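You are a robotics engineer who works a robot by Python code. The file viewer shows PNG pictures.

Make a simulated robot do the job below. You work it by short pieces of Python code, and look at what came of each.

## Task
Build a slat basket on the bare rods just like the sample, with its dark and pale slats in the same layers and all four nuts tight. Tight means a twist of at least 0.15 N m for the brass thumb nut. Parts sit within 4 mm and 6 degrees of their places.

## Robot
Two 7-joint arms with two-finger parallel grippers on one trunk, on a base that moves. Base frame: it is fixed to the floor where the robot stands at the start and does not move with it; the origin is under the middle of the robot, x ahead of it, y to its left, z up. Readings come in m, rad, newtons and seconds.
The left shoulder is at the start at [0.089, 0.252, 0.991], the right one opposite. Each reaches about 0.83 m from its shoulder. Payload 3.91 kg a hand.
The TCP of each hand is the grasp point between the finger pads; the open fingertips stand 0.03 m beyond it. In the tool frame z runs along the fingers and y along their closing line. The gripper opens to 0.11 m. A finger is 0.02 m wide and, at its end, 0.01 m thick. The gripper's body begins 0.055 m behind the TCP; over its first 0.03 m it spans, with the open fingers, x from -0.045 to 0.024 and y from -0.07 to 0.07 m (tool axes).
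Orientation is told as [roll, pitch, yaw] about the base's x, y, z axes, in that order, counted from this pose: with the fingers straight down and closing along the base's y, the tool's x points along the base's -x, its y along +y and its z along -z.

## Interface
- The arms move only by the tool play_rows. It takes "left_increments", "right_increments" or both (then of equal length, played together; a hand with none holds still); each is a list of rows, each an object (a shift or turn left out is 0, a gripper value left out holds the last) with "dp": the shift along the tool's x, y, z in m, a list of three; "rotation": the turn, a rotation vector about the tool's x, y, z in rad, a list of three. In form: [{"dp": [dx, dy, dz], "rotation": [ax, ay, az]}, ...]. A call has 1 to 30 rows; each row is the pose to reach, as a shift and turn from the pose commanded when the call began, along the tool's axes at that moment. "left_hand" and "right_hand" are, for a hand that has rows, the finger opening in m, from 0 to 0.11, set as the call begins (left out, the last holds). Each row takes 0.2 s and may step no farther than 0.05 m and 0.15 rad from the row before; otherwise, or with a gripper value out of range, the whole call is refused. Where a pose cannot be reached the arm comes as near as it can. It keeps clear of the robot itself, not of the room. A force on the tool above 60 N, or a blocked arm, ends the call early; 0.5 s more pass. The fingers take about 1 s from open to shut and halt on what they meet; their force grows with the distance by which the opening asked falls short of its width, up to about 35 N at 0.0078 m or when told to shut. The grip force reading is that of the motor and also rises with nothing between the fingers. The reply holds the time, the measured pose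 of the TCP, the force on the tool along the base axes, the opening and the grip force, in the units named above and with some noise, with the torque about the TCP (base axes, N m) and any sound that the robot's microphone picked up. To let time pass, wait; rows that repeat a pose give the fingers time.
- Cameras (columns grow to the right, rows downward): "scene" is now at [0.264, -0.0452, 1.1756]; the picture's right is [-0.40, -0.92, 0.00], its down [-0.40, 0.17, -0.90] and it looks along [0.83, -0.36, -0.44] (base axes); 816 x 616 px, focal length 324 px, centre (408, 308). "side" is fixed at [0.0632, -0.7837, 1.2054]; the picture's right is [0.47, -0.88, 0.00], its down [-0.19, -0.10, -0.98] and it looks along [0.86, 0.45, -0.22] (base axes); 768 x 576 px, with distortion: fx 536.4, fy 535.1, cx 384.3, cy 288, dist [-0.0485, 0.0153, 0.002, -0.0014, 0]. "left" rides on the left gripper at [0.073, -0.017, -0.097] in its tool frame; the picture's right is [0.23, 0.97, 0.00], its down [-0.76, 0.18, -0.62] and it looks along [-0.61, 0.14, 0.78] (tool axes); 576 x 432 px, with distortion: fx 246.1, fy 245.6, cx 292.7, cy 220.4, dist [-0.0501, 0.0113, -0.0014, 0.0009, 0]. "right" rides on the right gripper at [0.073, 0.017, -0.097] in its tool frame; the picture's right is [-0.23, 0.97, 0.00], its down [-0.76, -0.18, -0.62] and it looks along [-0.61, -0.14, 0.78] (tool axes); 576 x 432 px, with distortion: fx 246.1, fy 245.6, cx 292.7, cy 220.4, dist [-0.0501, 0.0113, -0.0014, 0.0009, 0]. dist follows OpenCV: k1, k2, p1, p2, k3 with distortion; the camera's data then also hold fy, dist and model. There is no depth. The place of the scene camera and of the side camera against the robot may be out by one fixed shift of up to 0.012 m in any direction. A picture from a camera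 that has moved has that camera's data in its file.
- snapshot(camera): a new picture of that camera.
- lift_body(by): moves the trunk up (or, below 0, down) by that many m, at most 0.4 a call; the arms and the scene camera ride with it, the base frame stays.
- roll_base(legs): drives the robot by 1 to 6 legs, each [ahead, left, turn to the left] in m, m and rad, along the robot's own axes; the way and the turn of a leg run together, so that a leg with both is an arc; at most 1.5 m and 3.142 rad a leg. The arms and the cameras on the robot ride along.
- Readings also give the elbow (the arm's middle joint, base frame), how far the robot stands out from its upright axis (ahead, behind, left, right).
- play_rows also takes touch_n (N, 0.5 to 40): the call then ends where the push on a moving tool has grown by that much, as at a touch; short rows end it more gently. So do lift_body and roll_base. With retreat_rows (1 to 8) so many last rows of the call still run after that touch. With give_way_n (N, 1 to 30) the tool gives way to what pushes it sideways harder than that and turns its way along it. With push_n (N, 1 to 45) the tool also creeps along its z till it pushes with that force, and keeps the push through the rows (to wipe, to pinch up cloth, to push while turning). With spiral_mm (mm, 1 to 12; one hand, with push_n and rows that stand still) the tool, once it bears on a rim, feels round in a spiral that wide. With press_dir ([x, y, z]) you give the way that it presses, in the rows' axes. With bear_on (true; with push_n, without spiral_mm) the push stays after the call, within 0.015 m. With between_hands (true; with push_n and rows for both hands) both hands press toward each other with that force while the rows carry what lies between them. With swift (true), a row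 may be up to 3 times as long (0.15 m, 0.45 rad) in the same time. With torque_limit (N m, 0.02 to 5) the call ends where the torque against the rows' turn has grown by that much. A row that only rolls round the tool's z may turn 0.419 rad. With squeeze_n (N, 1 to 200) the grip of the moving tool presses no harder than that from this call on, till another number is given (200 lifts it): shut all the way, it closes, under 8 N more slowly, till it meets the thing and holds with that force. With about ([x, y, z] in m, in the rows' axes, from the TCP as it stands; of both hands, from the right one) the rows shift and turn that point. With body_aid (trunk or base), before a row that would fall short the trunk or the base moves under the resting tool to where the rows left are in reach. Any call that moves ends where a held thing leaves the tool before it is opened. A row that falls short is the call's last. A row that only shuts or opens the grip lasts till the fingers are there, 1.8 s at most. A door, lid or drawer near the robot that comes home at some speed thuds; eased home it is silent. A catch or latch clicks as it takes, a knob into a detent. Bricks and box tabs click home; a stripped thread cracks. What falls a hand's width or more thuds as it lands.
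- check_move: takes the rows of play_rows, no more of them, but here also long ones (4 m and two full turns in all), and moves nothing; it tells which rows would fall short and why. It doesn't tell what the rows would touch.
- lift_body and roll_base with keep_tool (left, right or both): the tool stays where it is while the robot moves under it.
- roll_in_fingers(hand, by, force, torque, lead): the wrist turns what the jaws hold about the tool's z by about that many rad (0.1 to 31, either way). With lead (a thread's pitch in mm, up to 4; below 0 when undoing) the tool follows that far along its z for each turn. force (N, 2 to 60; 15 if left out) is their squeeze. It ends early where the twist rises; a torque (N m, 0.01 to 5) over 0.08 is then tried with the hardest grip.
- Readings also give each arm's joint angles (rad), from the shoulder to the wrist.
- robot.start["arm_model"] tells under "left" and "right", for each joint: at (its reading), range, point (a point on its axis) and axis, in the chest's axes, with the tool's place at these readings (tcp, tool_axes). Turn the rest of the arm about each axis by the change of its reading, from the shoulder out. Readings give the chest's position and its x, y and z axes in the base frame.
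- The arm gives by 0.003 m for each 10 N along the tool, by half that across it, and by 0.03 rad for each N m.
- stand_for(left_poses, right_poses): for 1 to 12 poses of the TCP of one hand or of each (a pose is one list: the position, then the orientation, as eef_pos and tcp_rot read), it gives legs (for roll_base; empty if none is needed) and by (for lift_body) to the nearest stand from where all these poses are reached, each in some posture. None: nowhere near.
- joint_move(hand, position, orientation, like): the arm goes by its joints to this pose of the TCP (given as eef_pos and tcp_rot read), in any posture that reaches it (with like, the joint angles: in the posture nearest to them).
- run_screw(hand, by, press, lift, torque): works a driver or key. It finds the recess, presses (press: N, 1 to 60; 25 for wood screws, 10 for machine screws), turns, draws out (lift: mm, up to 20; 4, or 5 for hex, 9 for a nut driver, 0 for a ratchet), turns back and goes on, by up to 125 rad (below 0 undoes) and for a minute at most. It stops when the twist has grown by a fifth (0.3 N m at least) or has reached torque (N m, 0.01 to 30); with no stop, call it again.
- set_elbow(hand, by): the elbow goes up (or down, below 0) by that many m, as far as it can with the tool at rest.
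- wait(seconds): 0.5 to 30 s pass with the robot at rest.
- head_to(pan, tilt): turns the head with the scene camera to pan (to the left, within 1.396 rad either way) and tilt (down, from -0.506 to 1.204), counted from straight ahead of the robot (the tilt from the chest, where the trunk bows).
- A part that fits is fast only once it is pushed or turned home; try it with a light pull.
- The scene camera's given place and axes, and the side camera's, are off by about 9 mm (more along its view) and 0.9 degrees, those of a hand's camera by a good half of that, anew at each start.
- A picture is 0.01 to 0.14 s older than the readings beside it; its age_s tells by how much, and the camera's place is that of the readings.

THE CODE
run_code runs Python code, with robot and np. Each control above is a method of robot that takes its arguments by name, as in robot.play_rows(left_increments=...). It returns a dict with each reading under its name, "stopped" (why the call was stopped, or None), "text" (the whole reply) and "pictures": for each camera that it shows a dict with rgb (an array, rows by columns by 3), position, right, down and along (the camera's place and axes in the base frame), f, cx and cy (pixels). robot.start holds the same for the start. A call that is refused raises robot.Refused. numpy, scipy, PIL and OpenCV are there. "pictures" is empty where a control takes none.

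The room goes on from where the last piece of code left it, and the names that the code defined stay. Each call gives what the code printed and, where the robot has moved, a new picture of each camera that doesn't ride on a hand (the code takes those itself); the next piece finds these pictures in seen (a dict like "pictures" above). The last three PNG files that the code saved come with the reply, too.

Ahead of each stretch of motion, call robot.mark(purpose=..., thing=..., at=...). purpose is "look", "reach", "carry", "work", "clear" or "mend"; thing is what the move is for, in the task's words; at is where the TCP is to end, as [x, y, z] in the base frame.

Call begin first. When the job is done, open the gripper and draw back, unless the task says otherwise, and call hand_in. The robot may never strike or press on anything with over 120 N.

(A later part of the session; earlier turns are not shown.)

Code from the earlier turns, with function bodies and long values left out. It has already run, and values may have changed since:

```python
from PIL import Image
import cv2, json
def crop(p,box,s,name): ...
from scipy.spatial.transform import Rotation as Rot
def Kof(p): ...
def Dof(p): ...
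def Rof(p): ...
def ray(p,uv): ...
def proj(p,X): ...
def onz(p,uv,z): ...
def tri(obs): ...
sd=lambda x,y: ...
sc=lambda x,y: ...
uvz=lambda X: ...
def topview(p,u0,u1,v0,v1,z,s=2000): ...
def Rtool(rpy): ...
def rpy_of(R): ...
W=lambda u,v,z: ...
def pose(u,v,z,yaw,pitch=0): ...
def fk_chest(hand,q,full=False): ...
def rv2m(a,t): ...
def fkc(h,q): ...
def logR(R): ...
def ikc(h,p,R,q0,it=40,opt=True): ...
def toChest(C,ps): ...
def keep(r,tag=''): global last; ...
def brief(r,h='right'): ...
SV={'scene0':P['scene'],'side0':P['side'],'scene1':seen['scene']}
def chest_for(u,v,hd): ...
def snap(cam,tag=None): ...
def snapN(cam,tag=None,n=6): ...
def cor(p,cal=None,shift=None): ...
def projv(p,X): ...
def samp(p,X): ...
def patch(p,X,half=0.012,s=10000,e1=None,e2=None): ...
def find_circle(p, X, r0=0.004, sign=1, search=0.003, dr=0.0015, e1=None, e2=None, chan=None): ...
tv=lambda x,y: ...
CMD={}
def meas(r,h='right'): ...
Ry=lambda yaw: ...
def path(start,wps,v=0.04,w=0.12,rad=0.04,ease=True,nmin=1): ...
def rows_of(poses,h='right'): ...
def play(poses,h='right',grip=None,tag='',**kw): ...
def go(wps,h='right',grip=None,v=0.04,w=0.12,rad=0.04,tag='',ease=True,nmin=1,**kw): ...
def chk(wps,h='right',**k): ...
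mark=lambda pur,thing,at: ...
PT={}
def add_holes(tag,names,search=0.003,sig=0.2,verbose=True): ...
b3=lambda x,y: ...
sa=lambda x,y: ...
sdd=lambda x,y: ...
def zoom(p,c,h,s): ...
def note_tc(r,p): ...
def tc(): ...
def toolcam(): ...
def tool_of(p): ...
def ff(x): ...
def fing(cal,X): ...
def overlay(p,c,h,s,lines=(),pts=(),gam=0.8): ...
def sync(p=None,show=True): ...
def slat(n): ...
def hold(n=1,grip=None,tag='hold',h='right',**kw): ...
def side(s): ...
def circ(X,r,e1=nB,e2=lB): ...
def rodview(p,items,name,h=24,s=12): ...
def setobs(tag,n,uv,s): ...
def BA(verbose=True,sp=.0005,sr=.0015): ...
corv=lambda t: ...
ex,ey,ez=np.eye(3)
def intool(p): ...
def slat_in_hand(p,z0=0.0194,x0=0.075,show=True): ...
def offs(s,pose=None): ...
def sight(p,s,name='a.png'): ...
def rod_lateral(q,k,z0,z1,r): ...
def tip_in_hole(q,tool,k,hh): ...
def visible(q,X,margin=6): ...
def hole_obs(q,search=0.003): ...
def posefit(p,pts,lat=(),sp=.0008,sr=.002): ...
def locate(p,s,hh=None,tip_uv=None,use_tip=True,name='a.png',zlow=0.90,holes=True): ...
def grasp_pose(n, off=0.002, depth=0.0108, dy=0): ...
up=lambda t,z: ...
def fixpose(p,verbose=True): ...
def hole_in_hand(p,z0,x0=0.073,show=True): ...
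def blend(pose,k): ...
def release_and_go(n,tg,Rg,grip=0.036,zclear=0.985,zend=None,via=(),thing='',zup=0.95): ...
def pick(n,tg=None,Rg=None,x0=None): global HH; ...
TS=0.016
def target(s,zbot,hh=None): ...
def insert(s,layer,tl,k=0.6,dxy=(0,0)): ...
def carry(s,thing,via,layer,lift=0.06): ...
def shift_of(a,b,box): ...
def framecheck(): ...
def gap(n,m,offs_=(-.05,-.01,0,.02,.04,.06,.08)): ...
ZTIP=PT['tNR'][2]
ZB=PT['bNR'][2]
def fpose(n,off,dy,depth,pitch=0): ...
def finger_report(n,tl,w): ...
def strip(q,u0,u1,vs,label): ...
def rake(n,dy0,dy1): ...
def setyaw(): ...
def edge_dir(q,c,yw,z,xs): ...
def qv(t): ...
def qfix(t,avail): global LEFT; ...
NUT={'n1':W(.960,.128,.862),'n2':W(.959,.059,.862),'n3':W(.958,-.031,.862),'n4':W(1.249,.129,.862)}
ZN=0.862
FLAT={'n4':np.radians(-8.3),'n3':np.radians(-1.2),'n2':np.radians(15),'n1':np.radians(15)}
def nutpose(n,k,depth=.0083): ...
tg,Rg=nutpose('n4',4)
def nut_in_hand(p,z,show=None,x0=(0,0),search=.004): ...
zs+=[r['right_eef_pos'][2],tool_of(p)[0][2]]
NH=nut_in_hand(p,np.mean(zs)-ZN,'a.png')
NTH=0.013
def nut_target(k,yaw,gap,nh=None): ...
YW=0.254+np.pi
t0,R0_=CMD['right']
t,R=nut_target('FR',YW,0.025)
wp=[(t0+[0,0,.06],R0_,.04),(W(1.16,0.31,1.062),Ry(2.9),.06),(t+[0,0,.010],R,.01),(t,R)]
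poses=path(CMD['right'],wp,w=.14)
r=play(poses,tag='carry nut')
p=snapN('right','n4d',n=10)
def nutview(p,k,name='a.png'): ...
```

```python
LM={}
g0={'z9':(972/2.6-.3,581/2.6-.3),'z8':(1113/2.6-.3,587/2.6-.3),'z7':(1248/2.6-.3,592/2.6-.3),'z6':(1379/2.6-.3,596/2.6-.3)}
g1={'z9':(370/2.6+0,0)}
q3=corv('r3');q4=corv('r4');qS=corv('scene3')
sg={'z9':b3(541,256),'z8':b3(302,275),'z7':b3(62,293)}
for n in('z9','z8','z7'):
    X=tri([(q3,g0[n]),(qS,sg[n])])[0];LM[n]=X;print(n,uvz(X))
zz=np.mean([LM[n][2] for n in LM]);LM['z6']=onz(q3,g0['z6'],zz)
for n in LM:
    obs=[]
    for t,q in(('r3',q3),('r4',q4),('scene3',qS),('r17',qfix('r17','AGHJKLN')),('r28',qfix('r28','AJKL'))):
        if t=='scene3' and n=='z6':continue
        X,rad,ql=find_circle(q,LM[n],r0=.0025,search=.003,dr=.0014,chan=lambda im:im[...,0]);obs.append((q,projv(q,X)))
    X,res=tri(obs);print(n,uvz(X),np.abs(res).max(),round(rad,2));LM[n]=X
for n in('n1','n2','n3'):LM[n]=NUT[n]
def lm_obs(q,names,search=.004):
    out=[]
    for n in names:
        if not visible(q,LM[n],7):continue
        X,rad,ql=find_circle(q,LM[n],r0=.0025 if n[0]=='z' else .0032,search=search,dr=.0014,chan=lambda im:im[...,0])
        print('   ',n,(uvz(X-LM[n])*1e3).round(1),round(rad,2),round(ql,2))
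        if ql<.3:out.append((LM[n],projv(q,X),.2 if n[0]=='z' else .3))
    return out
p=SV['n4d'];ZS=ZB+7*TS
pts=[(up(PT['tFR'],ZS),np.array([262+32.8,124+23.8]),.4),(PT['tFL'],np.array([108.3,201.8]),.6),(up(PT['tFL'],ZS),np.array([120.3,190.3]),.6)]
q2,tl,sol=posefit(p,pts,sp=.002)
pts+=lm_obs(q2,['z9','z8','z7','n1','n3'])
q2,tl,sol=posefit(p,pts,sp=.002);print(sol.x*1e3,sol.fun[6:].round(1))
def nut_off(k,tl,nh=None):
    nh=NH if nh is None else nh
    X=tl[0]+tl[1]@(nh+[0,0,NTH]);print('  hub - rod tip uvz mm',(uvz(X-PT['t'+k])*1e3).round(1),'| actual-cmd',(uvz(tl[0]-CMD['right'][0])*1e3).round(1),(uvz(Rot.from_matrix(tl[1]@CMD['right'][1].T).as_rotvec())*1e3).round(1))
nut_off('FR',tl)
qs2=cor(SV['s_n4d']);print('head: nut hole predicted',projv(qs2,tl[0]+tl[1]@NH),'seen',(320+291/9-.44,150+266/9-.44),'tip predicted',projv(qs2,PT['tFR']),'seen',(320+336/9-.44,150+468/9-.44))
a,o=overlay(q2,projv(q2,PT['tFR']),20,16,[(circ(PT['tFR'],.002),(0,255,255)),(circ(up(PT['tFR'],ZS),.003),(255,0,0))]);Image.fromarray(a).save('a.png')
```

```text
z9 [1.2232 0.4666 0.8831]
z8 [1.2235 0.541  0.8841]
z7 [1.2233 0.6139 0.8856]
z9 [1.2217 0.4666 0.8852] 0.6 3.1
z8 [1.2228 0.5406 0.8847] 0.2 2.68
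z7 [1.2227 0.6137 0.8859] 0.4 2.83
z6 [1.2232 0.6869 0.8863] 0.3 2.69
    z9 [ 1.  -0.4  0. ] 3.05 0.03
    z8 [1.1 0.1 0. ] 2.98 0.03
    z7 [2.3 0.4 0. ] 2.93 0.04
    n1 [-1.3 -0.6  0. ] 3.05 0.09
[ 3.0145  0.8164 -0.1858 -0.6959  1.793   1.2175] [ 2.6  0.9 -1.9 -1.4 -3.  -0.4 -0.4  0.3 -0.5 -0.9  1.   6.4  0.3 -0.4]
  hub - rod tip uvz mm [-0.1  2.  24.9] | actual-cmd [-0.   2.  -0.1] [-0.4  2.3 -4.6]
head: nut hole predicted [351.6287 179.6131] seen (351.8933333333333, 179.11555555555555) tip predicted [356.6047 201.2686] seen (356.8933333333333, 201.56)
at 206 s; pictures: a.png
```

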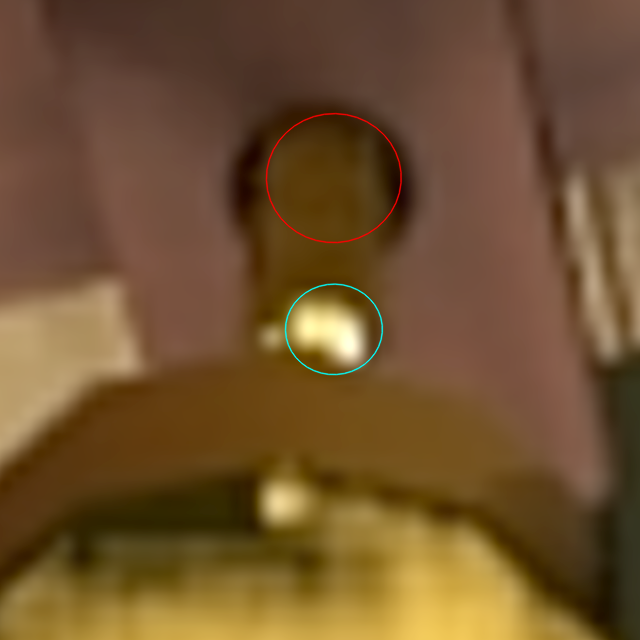

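```python
PT0={k:v.copy() for k,v in PT.items()}
PT['tFR']=PT0['tFR']+W(-0.0001,0.0005,0)
blend(tl,0.8)
a=nut_target('FR',YW,0.004);b=nut_target('FR',YW,-0.006)
poses=path(CMD['right'],[a],v=.005,ease=False)+path(a,[b],v=.002,ease=False)
r=play(poses,touch_n=2.5,tag='nut down');print('hub over tip mm',(r['right_eef_pos'][2]-NH[2]-NTH-ZTIP)*1e3)
p=snapN('right','n4e');print((tool_of(p)[0][2]-NH[2]-NTH-ZTIP)*1e3);nut_in_hand(p,NH[2],'a.png')
q2,tl,sol=posefit(p,[],sp=.002);q2,tl,sol=posefit(p,lm_obs(cor(p),['z9','z8','z7','n1'],.005),sp=.002);nut_off('FR',tl)
SV['s_n4e']=snapN('scene',n=8);crop(SV['s_n4e'],(325,170,390,235),10,'b.png')
```

```text
[nut down] t=208.4 stop=None uvz=[1.1532 0.4043 1.0214] err=[ 0.5 -0.1 -1.8] rerr=[-4.  7.  3.] F=[0.7, -0.3, -0.6] M=[-0.01, 0.01, -0.01] w=0.0250 g=35.0 
hub over tip mm -7.790757293605233
-6.936864746177496
  nut hole in tool mm [-0.19  0.06 21.89] r 3.76 0.14
    z9 [-2.   0.1  0. ] 3.06 0.03
    z8 [-2.1  0.2  0. ] 3.0 0.04
    z7 [-1.1  0.1  0. ] 2.96 0.04
  hub - rod tip uvz mm [-0.8  0.3 -7.1] | actual-cmd [-0.8  0.5 -1.1] [-6.8  2.   8.3]
at 208 s; pictures: scene, side, a.png, b.png
```

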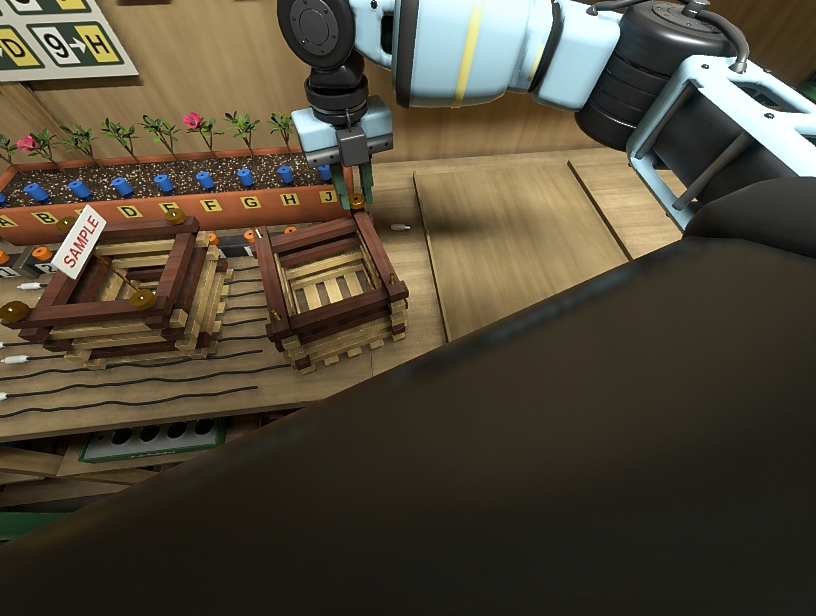

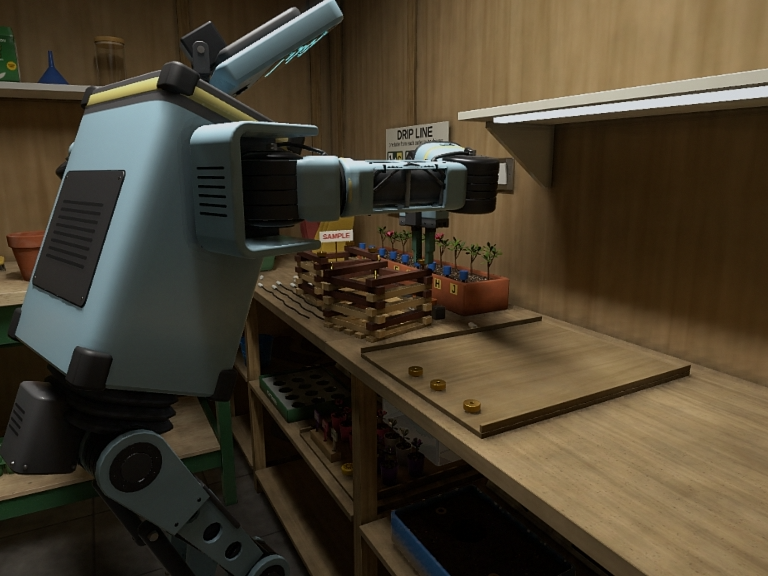

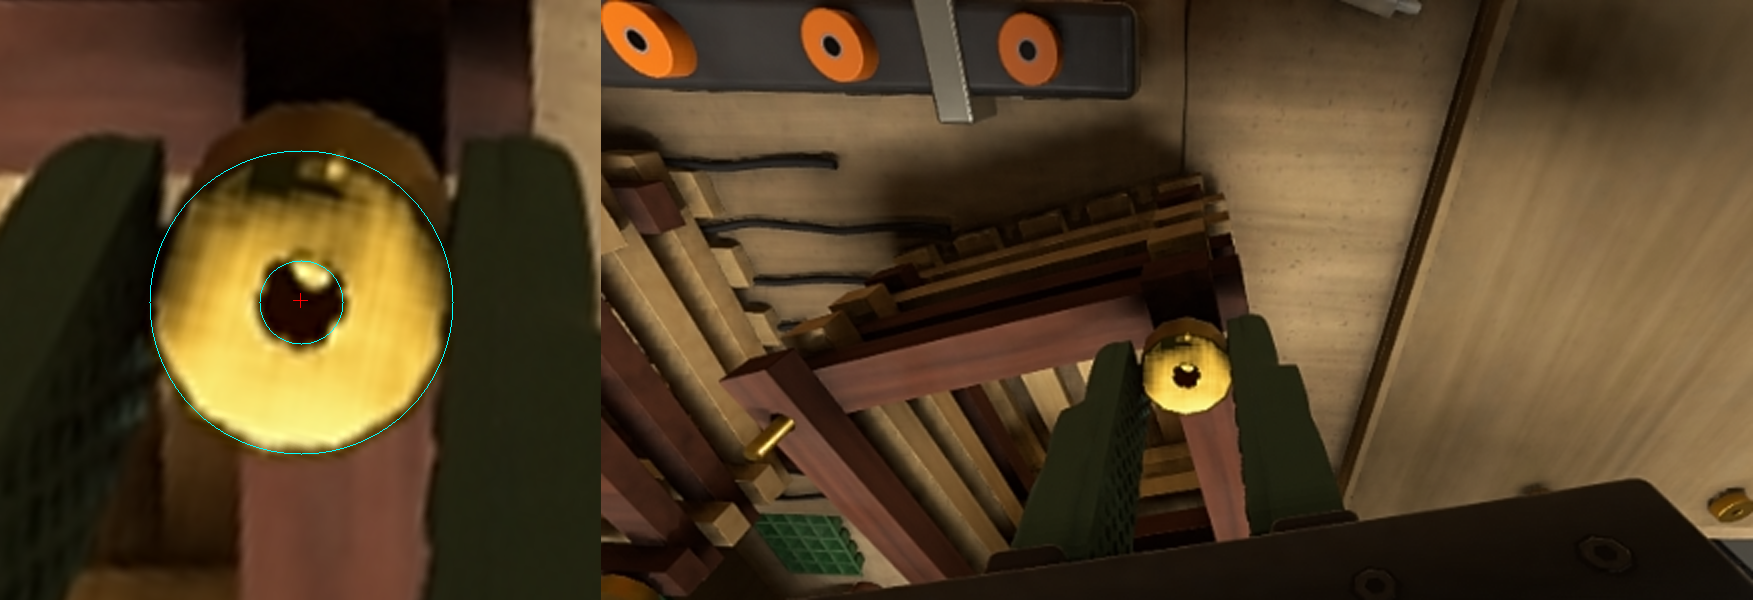

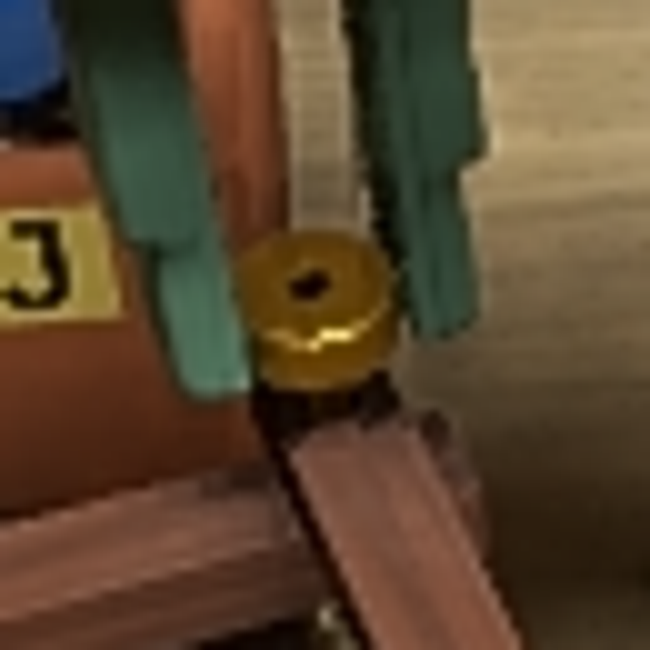

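```python
b=nut_target('FR',YW,-0.015)
r=play(path(CMD['right'],[b],v=.0015,ease=False),touch_n=2.5,tag='to thread');print('hub over tip mm',(r['right_eef_pos'][2]-NH[2]-NTH-ZTIP)*1e3);print(r['text'][-300:])
p=snapN('right','n4f');print((tool_of(p)[0][2]-NH[2]-NTH-ZTIP)*1e3);nut_in_hand(p,NH[2],'a.png')
q2,tl,sol=posefit(p,lm_obs(cor(p),['z9','z8','z7'],.005),sp=.002);nut_off('FR',tl)
```

```text
[to thread] t=210.2 stop=stopped in row 7 (right hand): the force on the tool changed by as much as was asked; the commanded pose now lies on the row's line, as far along as the tool got uvz=[1.1528 0.4046 1.0162] err=[0.1 0.2 2. ] rerr=[-2.  6.  3.] F=[-0.7, 0.0, 0.3] M=[0.01, -0.04, 0.02] w=0.0250 g=34.5 
hub over tip mm -12.990757293605327
 -0.0322, 1.1851]
chest axes: [[0.8936, -0.2344, -0.3828], [0.2538, 0.9673, 0.0], [0.3703, -0.0972, 0.9238]]
head pan, tilt: [-0.452, 1.0]
stopped in row 7 (right hand): the force on the tool changed by as much as was asked; the commanded pose now lies on the row's line, as far along as the tool got
-12.907065820106588
  nut hole in tool mm [-0.16  0.09 21.89] r 3.77 0.13
    z9 [-0.2 -1.4  0. ] 3.08 0.05
    z8 [-0.3 -1.3  0. ] 2.99 0.03
    z7 [ 0.7 -1.6  0. ] 2.96 0.04
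  hub - rod tip uvz mm [ -0.3  -0.1 -12.7] | actual-cmd [-0.3 -0.1  0.3] [-0.  -1.1  5. ]
at 210 s; pictures: scene, side, a.png
```

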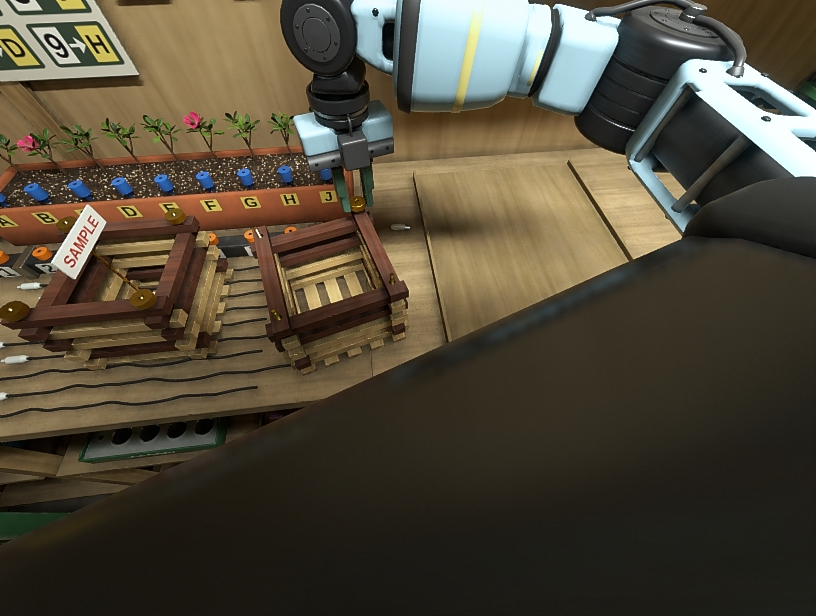

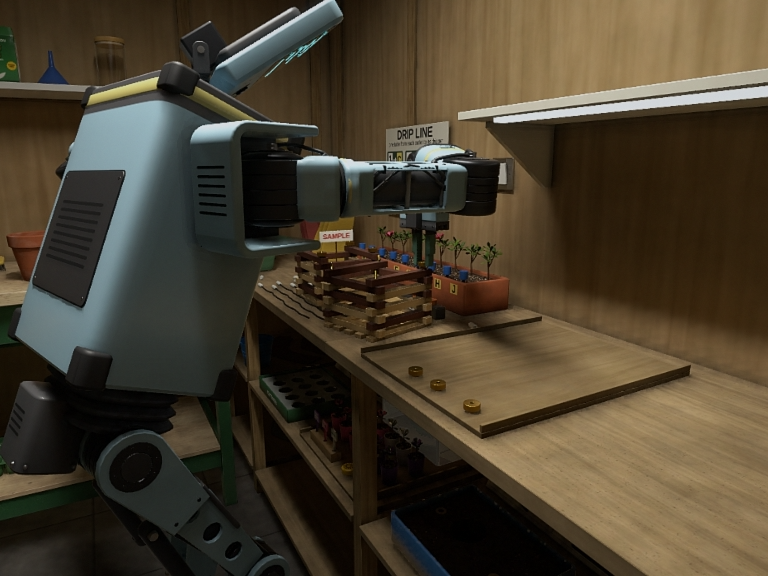

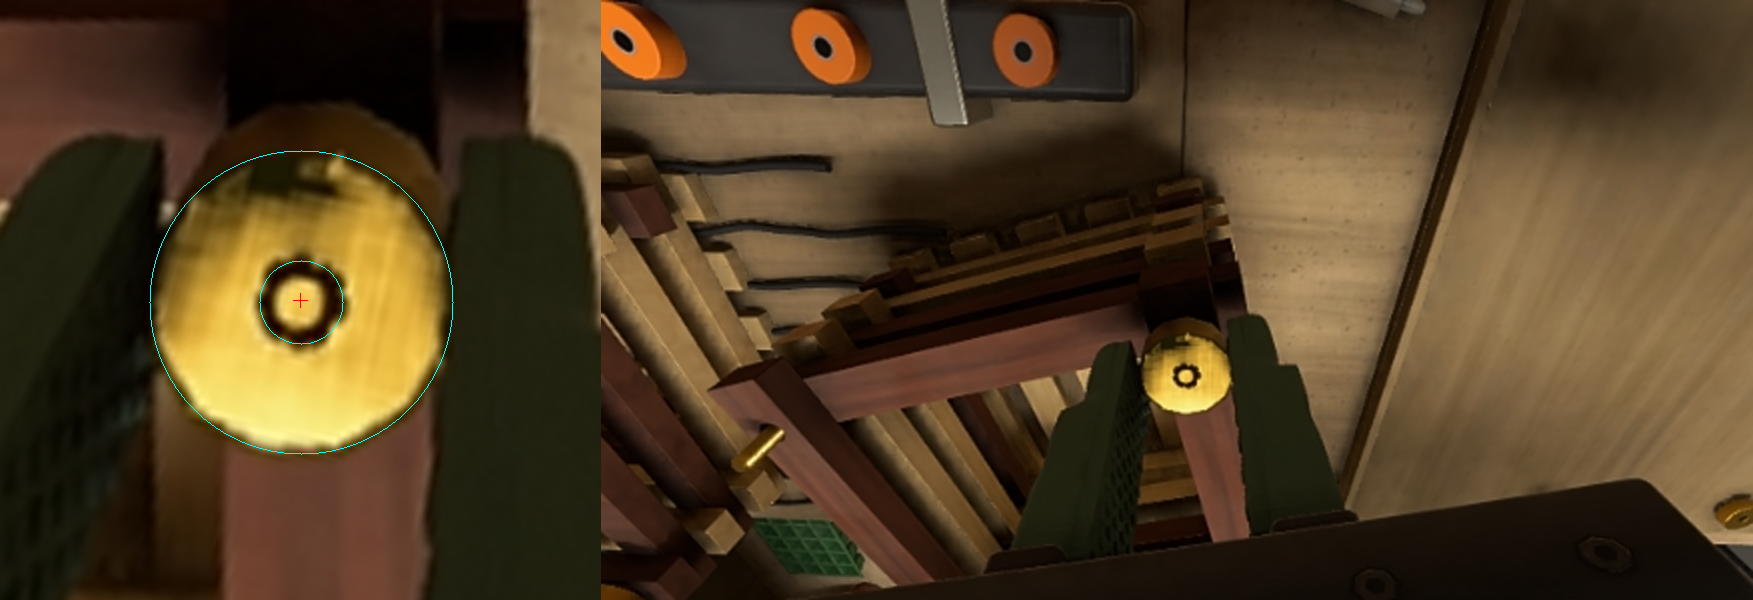

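```python
SV['s_before']=snapN('scene',n=6)
mark('work','brass thumb nut on the far right rod',nut_target('FR',YW,-0.016)[0])
r=keep(robot.roll_in_fingers(hand='right',by=25,force=15,lead=1.0),'roll');print(r['text'])
CMD['right']=meas(r)
p=snapN('right','n4g');print('hub-equivalent over tip',(r['right_eef_pos'][2]-NH[2]-NTH-ZTIP)*1e3);nut_in_hand(p,NH[2],'a.png')
SV['s_n4g']=snapN('scene',n=8);crop(SV['s_n4g'],(230,160,430,385),5,'b.png')
```

```text
clock: 269.2
left_eef_pos: [1.0466, 0.2756, 1.1404]
left_tcp_rot: [-0.004, -0.001, -0.258]
left_force: [-0.2, -0.8, -0.8]
left_mean force: [-0.23, -0.21, 0.15]
left_moment: [-0.02, 0.0, 0.0]
left_gripper_width: 0.11
left_grasp_force: 0.1
left_joint angles: [1.937, 1.557, -0.93, 2.377, -1.096, 1.979, -2.222]
left_elbow: [0.9152, 0.5181, 1.1911]
right_eef_pos: [1.1865, -0.294, 1.0153]
right_tcp_rot: [-0.006, -0.005, -1.896]
right_force: [0.3, 0.1, 0.3]
right_mean force: [0.37, -0.07, -0.08]
right_moment: [0.01, 0.02, 0.03]
right_gripper_width: 0.0393
right_grasp_force: 0.1
right_joint angles: [1.62, 0.36, -0.951, 1.485, 1.175, -2.011, 2.576]
right_elbow: [0.9503, -0.4515, 1.0835]
trunk travel left (down, up): [-0.437, 0.077]
robot x, y, heading: [0.6895, -0.0225, -0.255]
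stands out: [0.607, 0.28, 0.653, 0.426]
chest position: [0.7222, -0.0322, 1.1851]
chest axes: [[0.8935, -0.2344, -0.3829], [0.2538, 0.9673, 0.0], [0.3704, -0.0972, 0.9238]]
head pan, tilt: [-0.452, 1.0]
fingers rolled: 20.42
strokes: 7
hub-equivalent over tip -13.890757293605226
  nut hole in tool mm [-1.93  3.72 21.89] r 3.14 0.39
at 269 s; pictures: scene, side, a.png, b.png
```

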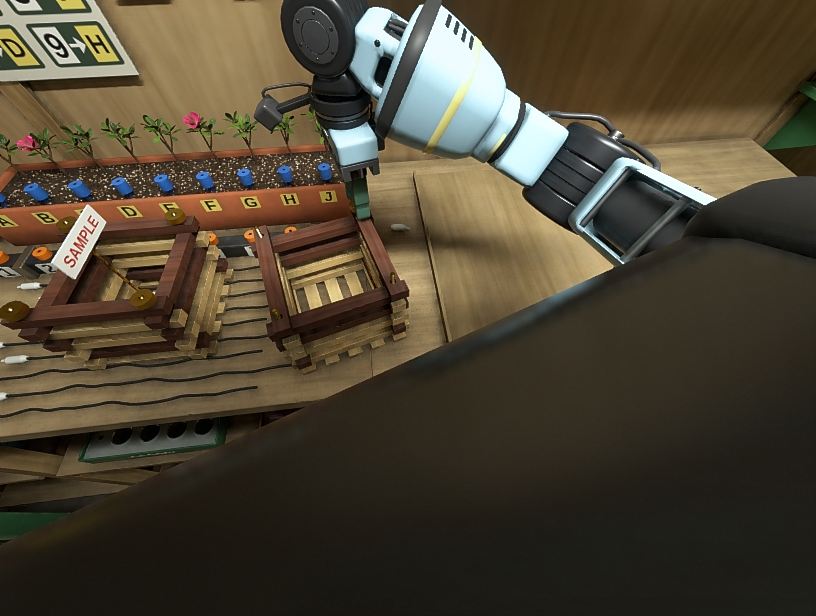

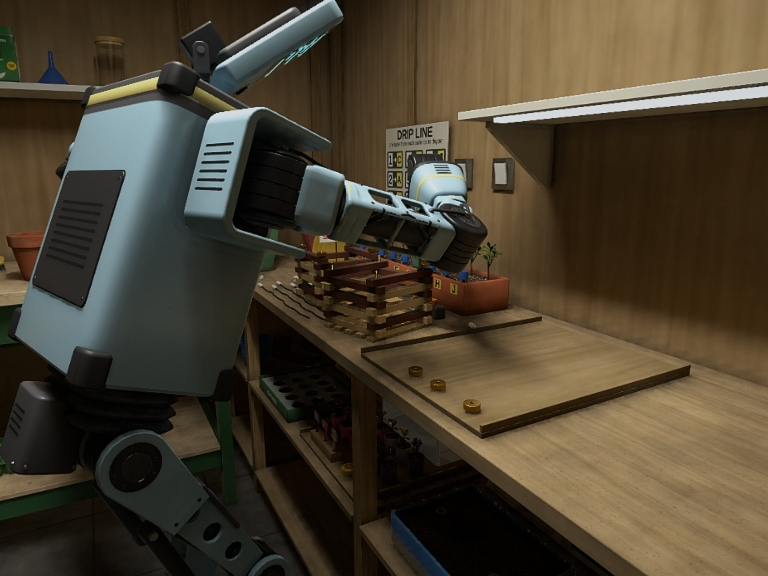

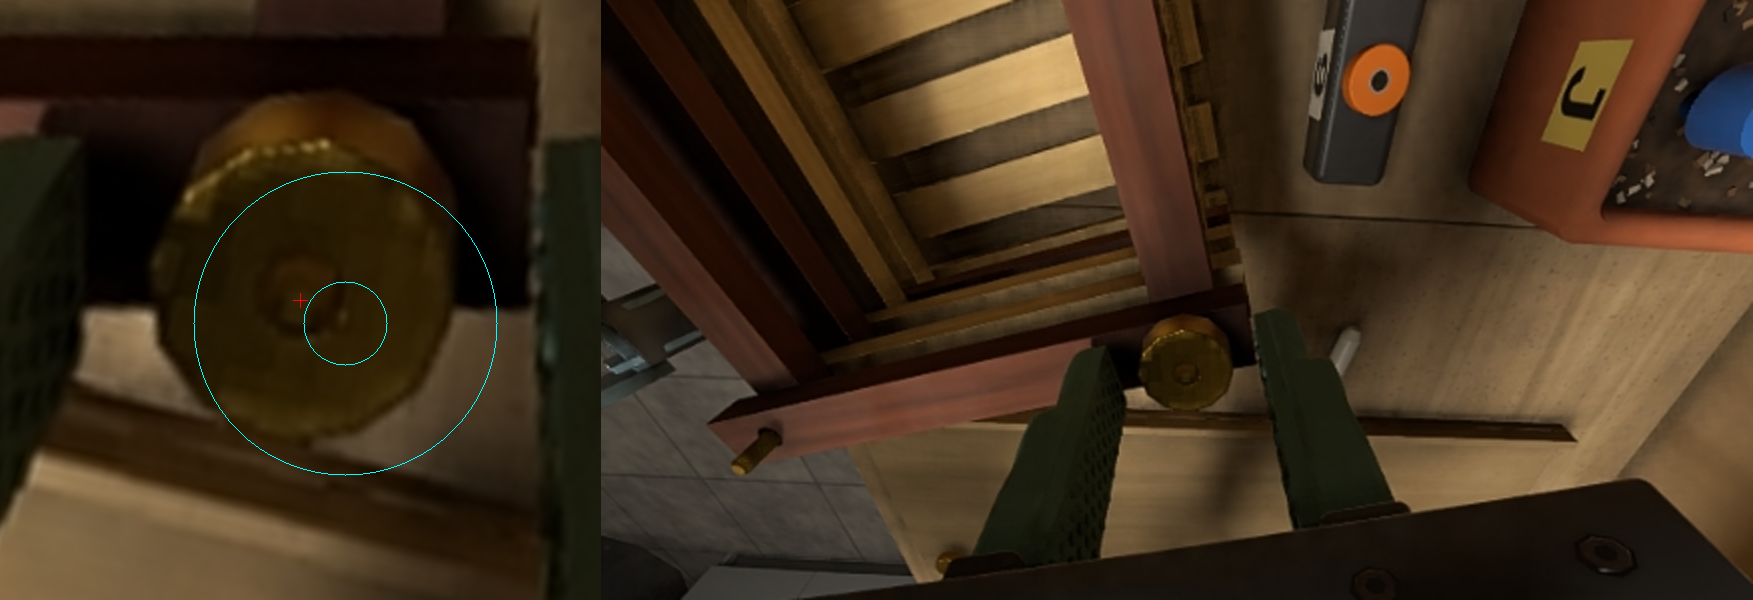

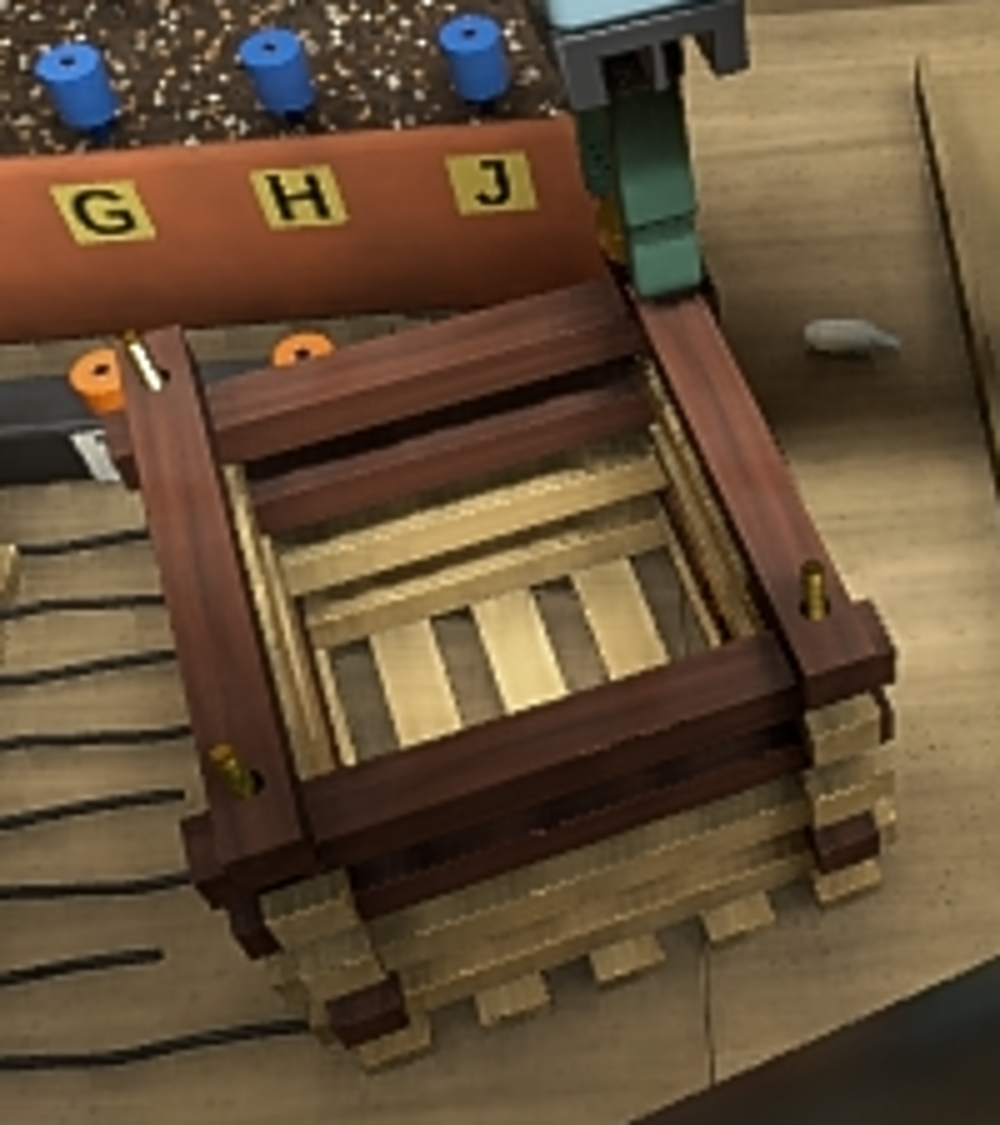

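```python
print({k:v for k,v in r.items() if k in('stopped','fingers rolled','strokes')},[k for k in r if 'left' not in k and 'right' not in k])
p=snapN('right','n4g',n=16)
def nutzoom(p,z,half=.018,s=20000):
    a=patch(intool(p),np.array([0,0,z]),half,s,ey,-ex);a=np.clip(a*230/np.percentile(a,99.5),0,255);a=(255*(a/255)**.8).astype('u1').copy();n=a.shape[0]//2
    for k in range(-15,16):
        cv2.line(a,(0,n+int(k*s/1000)),(12 if k%5 else 25,n+int(k*s/1000)),(0,255,255),1);cv2.line(a,(n+int(k*s/1000),0),(n+int(k*s/1000),12 if k%5 else 25),(0,255,255),1)
    return a
Image.fromarray(np.hstack([nutzoom(SV['n4f'],NH[2]),nutzoom(p,NH[2])])).save('a.png')
sd_=snapN('side','sd_n4g',n=8);crop(sd_,(400,245,450,290),16,'b.png')
```

```text
{'stopped': None, 'fingers rolled': 20.42, 'strokes': 7} ['stopped', 'text', 'clock', 'robot x, y, heading', 'stands out', 'chest position', 'chest axes', 'head pan, tilt', 'fingers rolled', 'strokes', 'pictures']
at 269 s; pictures: a.png, b.png
```

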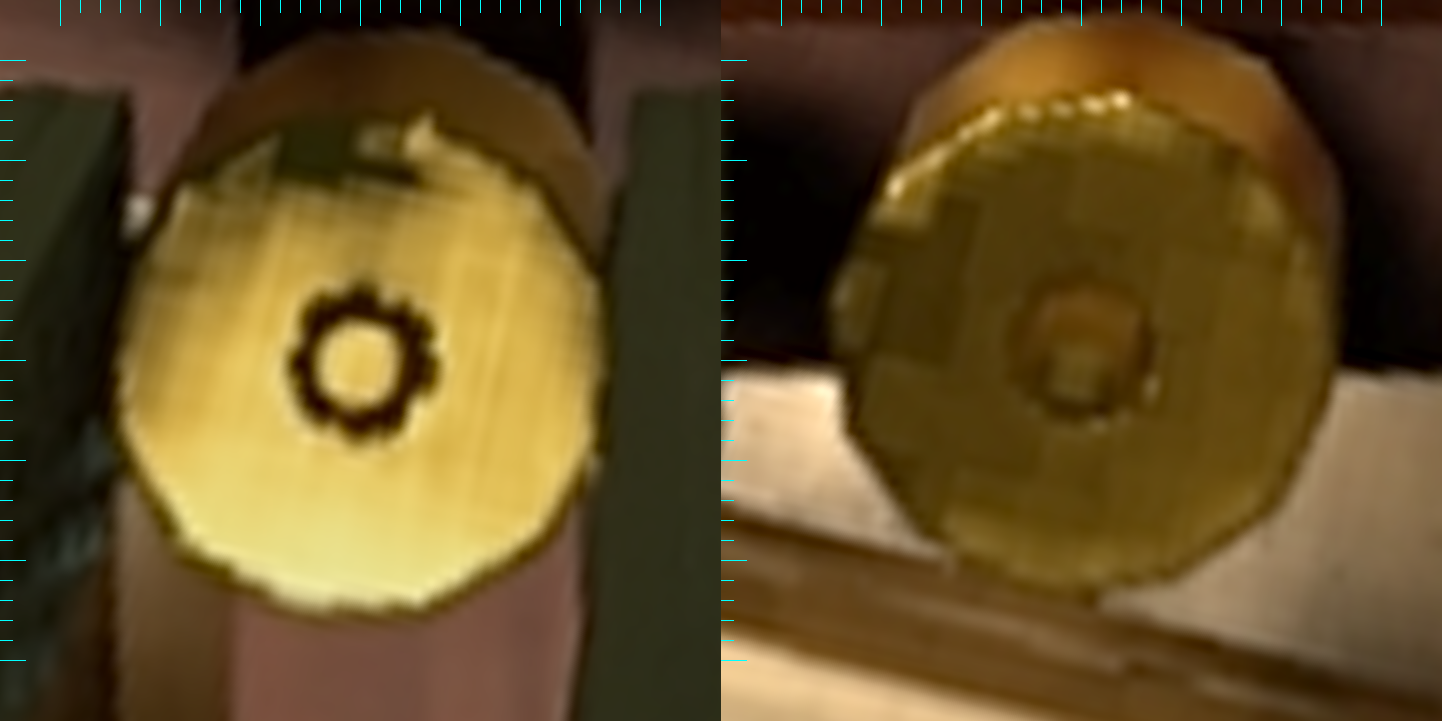

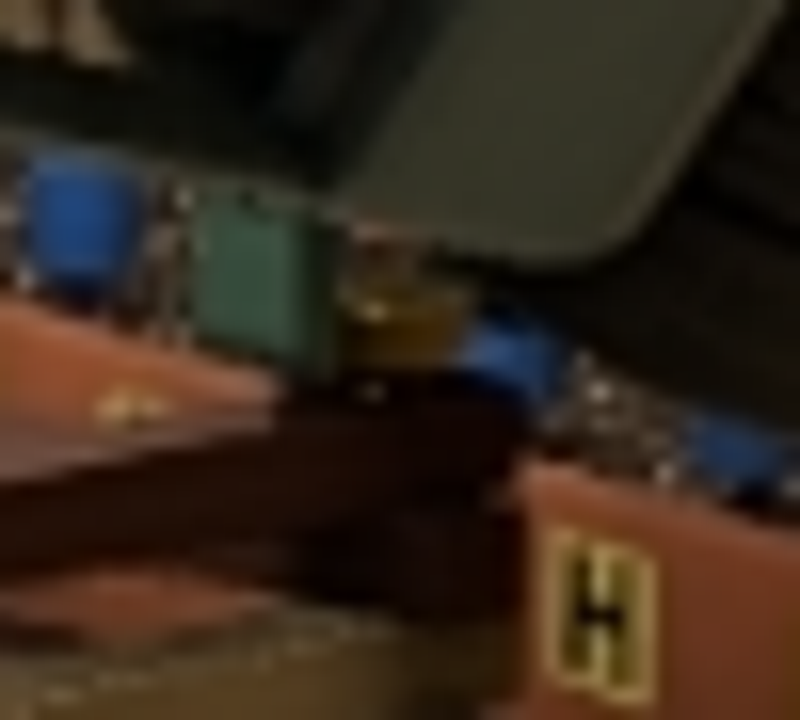

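```python
r=keep(robot.roll_in_fingers(hand='right',by=9,force=15,lead=0.8),'roll');print('\n'.join(l for l in r['text'].split('\n') if not l.startswith(('left','chest','head','stands','trunk'))))
CMD['right']=meas(r)
p=snapN('right','n4h',n=12);print('hub-equivalent over tip',(r['right_eef_pos'][2]-NH[2]-NTH-ZTIP)*1e3)
Image.fromarray(np.hstack([nutzoom(p,NH[2])[:720],cv2.resize(p['rgb'][:300],None,fx=2.4,fy=2.4)])).save('a.png')
def basket_shift(a,b):
    print('  ref cables',shift_of(a,b,(150,365,280,405)),'sample',shift_of(a,b,(20,285,170,345)),'| near-left',shift_of(a,b,(268,320,330,376)),'near-right',shift_of(a,b,(360,292,412,355)),'far-left',shift_of(a,b,(252,228,285,270)))
SV['s_n4h']=snapN('scene',n=6);basket_shift(SV['s_before'],SV['s_n4g']);basket_shift(SV['s_before'],SV['s_n4h'])
```

```text
clock: 305.6
right_eef_pos: [1.1862, -0.2943, 1.0128]
right_tcp_rot: [-0.008, 0.003, -1.473]
right_force: [0.3, 0.4, -0.1]
right_mean force: [0.07, 0.01, -0.06]
right_moment: [0.01, 0.01, -0.03]
right_gripper_width: 0.0392
right_grasp_force: 0.0
right_joint angles: [1.614, 0.358, -0.946, 1.482, 1.173, -2.012, 2.15]
right_elbow: [0.9486, -0.4506, 1.0846]
robot x, y, heading: [0.6895, -0.0225, -0.255]
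fingers rolled: 9.006
strokes: 4
hub-equivalent over tip -16.390757293605397
  ref cables (array([0.01, 0.01], dtype=float32), 1.0) sample (array([-0.04, -0.03], dtype=float32), 0.99) | near-left (array([ 0.75, -0.48], dtype=float32), 0.9) near-right (array([ 0.58, -0.57], dtype=float32), 0.91) far-left (array([ 0.67, -0.35], dtype=float32), 0.93)
  ref cables (array([0.03, 0.01], dtype=float32), 1.0) sample (array([-0.06, -0.  ], dtype=float32), 0.99) | near-left (array([ 1.08, -0.87], dtype=float32), 0.86) near-right (array([ 0.81, -0.89], dtype=float32), 0.91) far-left (array([ 1.14, -0.57], dtype=float32), 0.93)
at 306 s; pictures: scene, side
```

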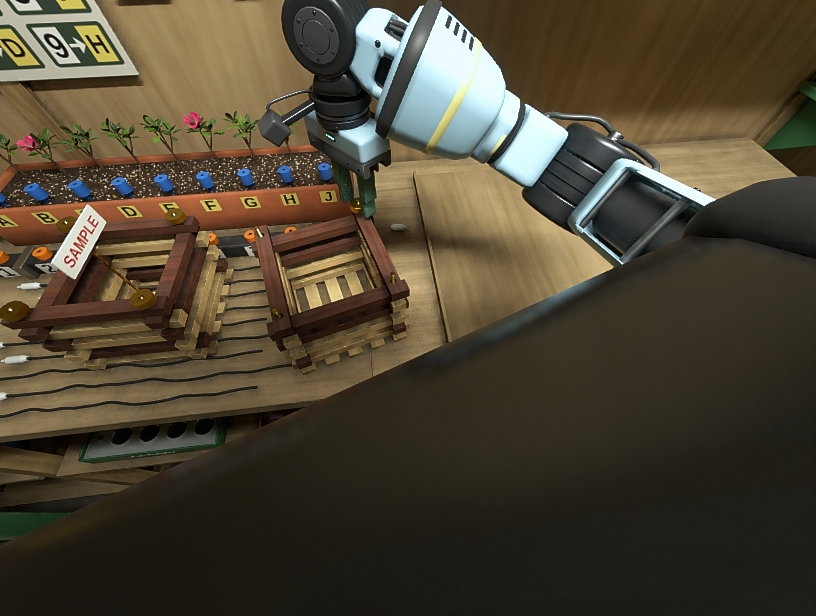

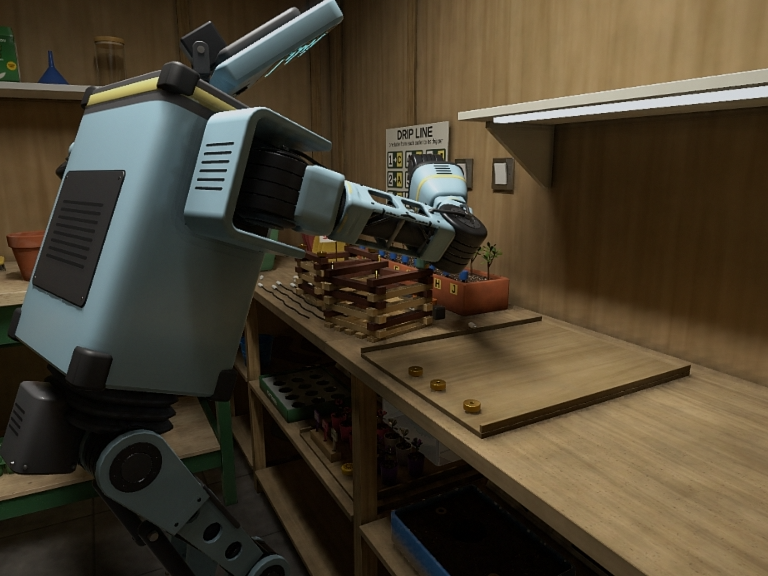

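```python
p=SV['n4h']
Image.fromarray(np.hstack([nutzoom(p,NH[2])[:720],cv2.resize(p['rgb'][:300],None,fx=2.4,fy=2.4)])).save('n4h.png')
crop(SV['s_n4h'],(330,175,390,235),12,'n4h_s.png')
```

```text
at 306 s; pictures: n4h_s.png
```

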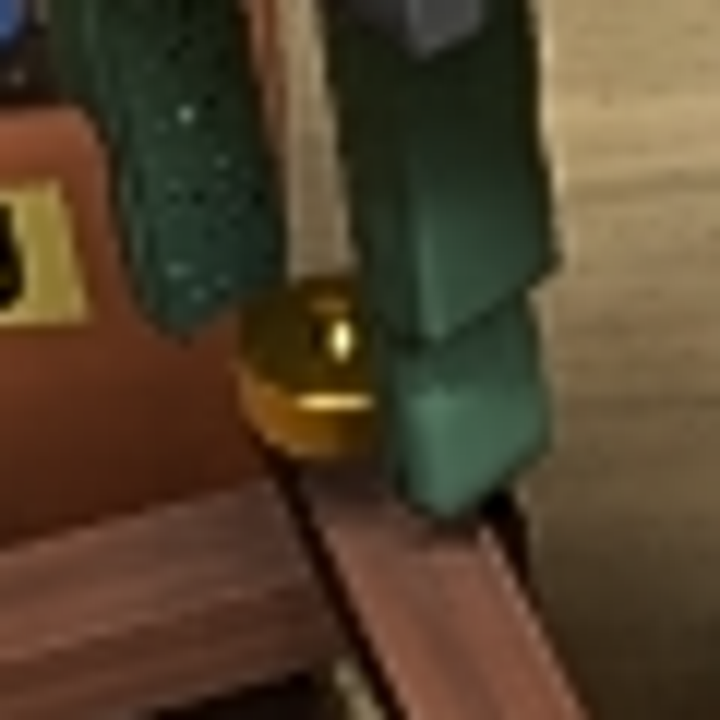

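```python
def nutpic(p,name='a.png'):
    Image.fromarray(np.hstack([nutzoom(p,NH[2],s=16600)[:590],cv2.resize(p['rgb'][:300],None,fx=2,fy=2,interpolation=cv2.INTER_CUBIC)[:590]])).save(name)
nutpic(p)
Image.fromarray(nutzoom(p,NH[2])).save('b.png')
```

```text
at 306 s; pictures: a.png, b.png
```

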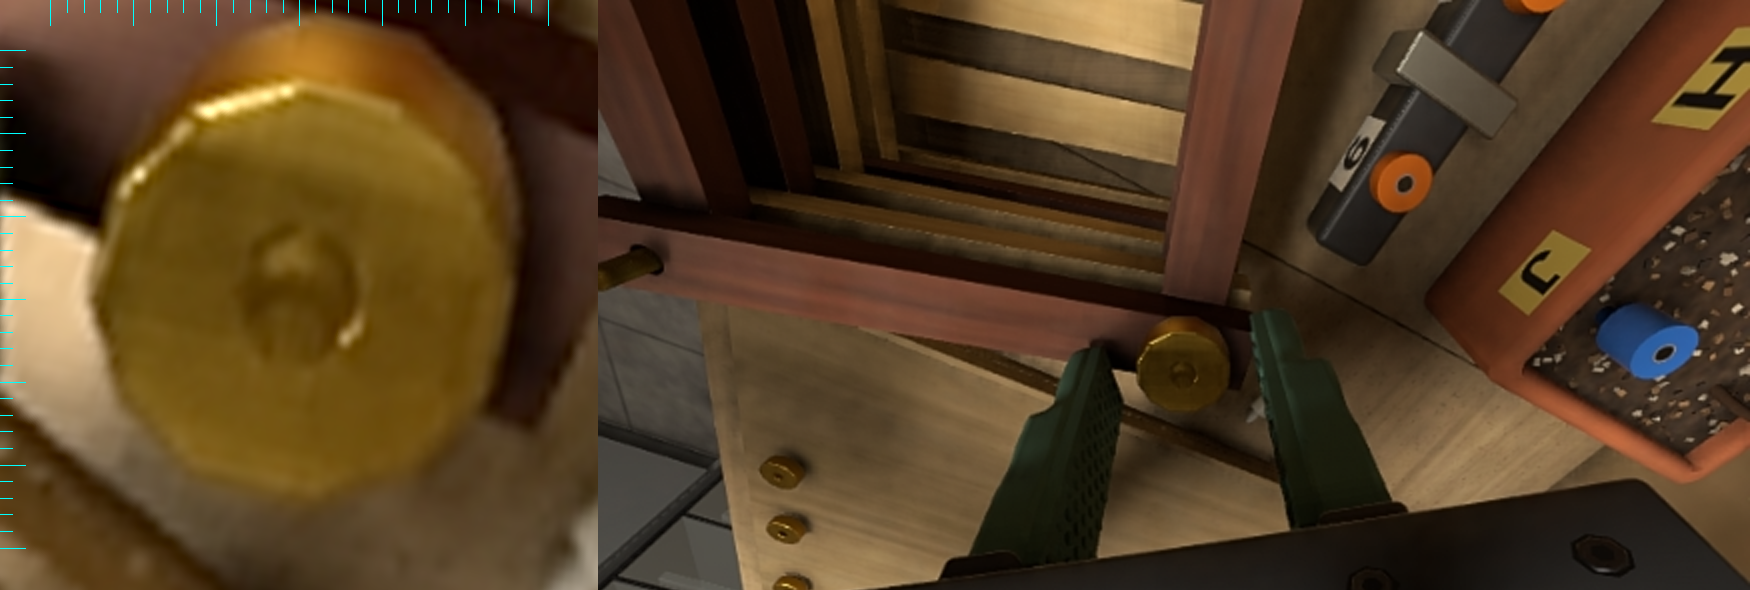

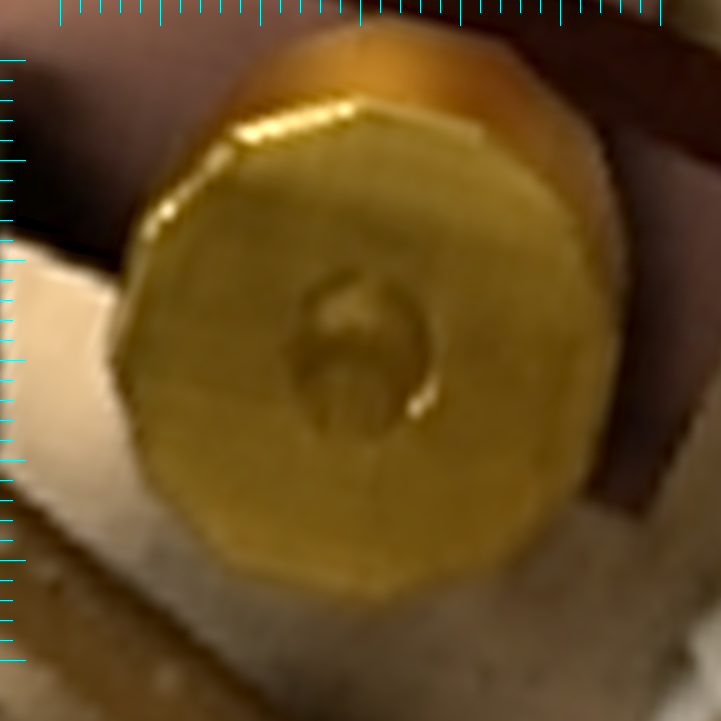

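```python
def roll(**k):
    r=keep(robot.roll_in_fingers(hand='right',**k),'roll');print('\n'.join(l for l in r['text'].split('\n') if not l.startswith(('left','chest','head','stands','trunk','robot x'))))
    CMD['right']=meas(r);print('fingertips over slat mm',round((r['right_eef_pos'][2]-.03-ZS)*1e3,1),uvz(np.array(r['right_eef_pos'])));return r
r=roll(by=9,force=15,lead=1.0)
p=snapN('right','n4i',n=12);nutpic(p)
SV['s_n4i']=snapN('scene',n=6);basket_shift(SV['s_before'],SV['s_n4i'])
```

```text
clock: 337.1
right_eef_pos: [1.1846, -0.2949, 1.0136]
right_tcp_rot: [0.003, -0.016, 2.05]
right_force: [-0.1, 0.2, -0.2]
right_mean force: [-0.04, -0.08, 0.11]
right_moment: [-0.01, -0.05, -0.04]
right_gripper_width: 0.0381
right_grasp_force: 0.1
right_joint angles: [1.73, 0.426, -1.134, 1.487, 1.335, -1.881, -1.326]
right_elbow: [0.9459, -0.4708, 1.1163]
fingers rolled: 0.663
strokes: 4
stopped: it turns too hard, or the strokes slip, at about 0.50 N m
fingertips over slat mm 5.2 [1.1529 0.4014 1.0136]
  ref cables (array([0.03, 0.  ], dtype=float32), 1.0) sample (array([-0.05, -0.01], dtype=float32), 0.99) | near-left (array([-3.44, -2.3 ], dtype=float32), 0.64) near-right (array([-2.53,  0.42], dtype=float32), 0.85) far-left (array([ 0.62, -2.71], dtype=float32), 0.73)
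at 337 s; pictures: scene, side, a.png
```

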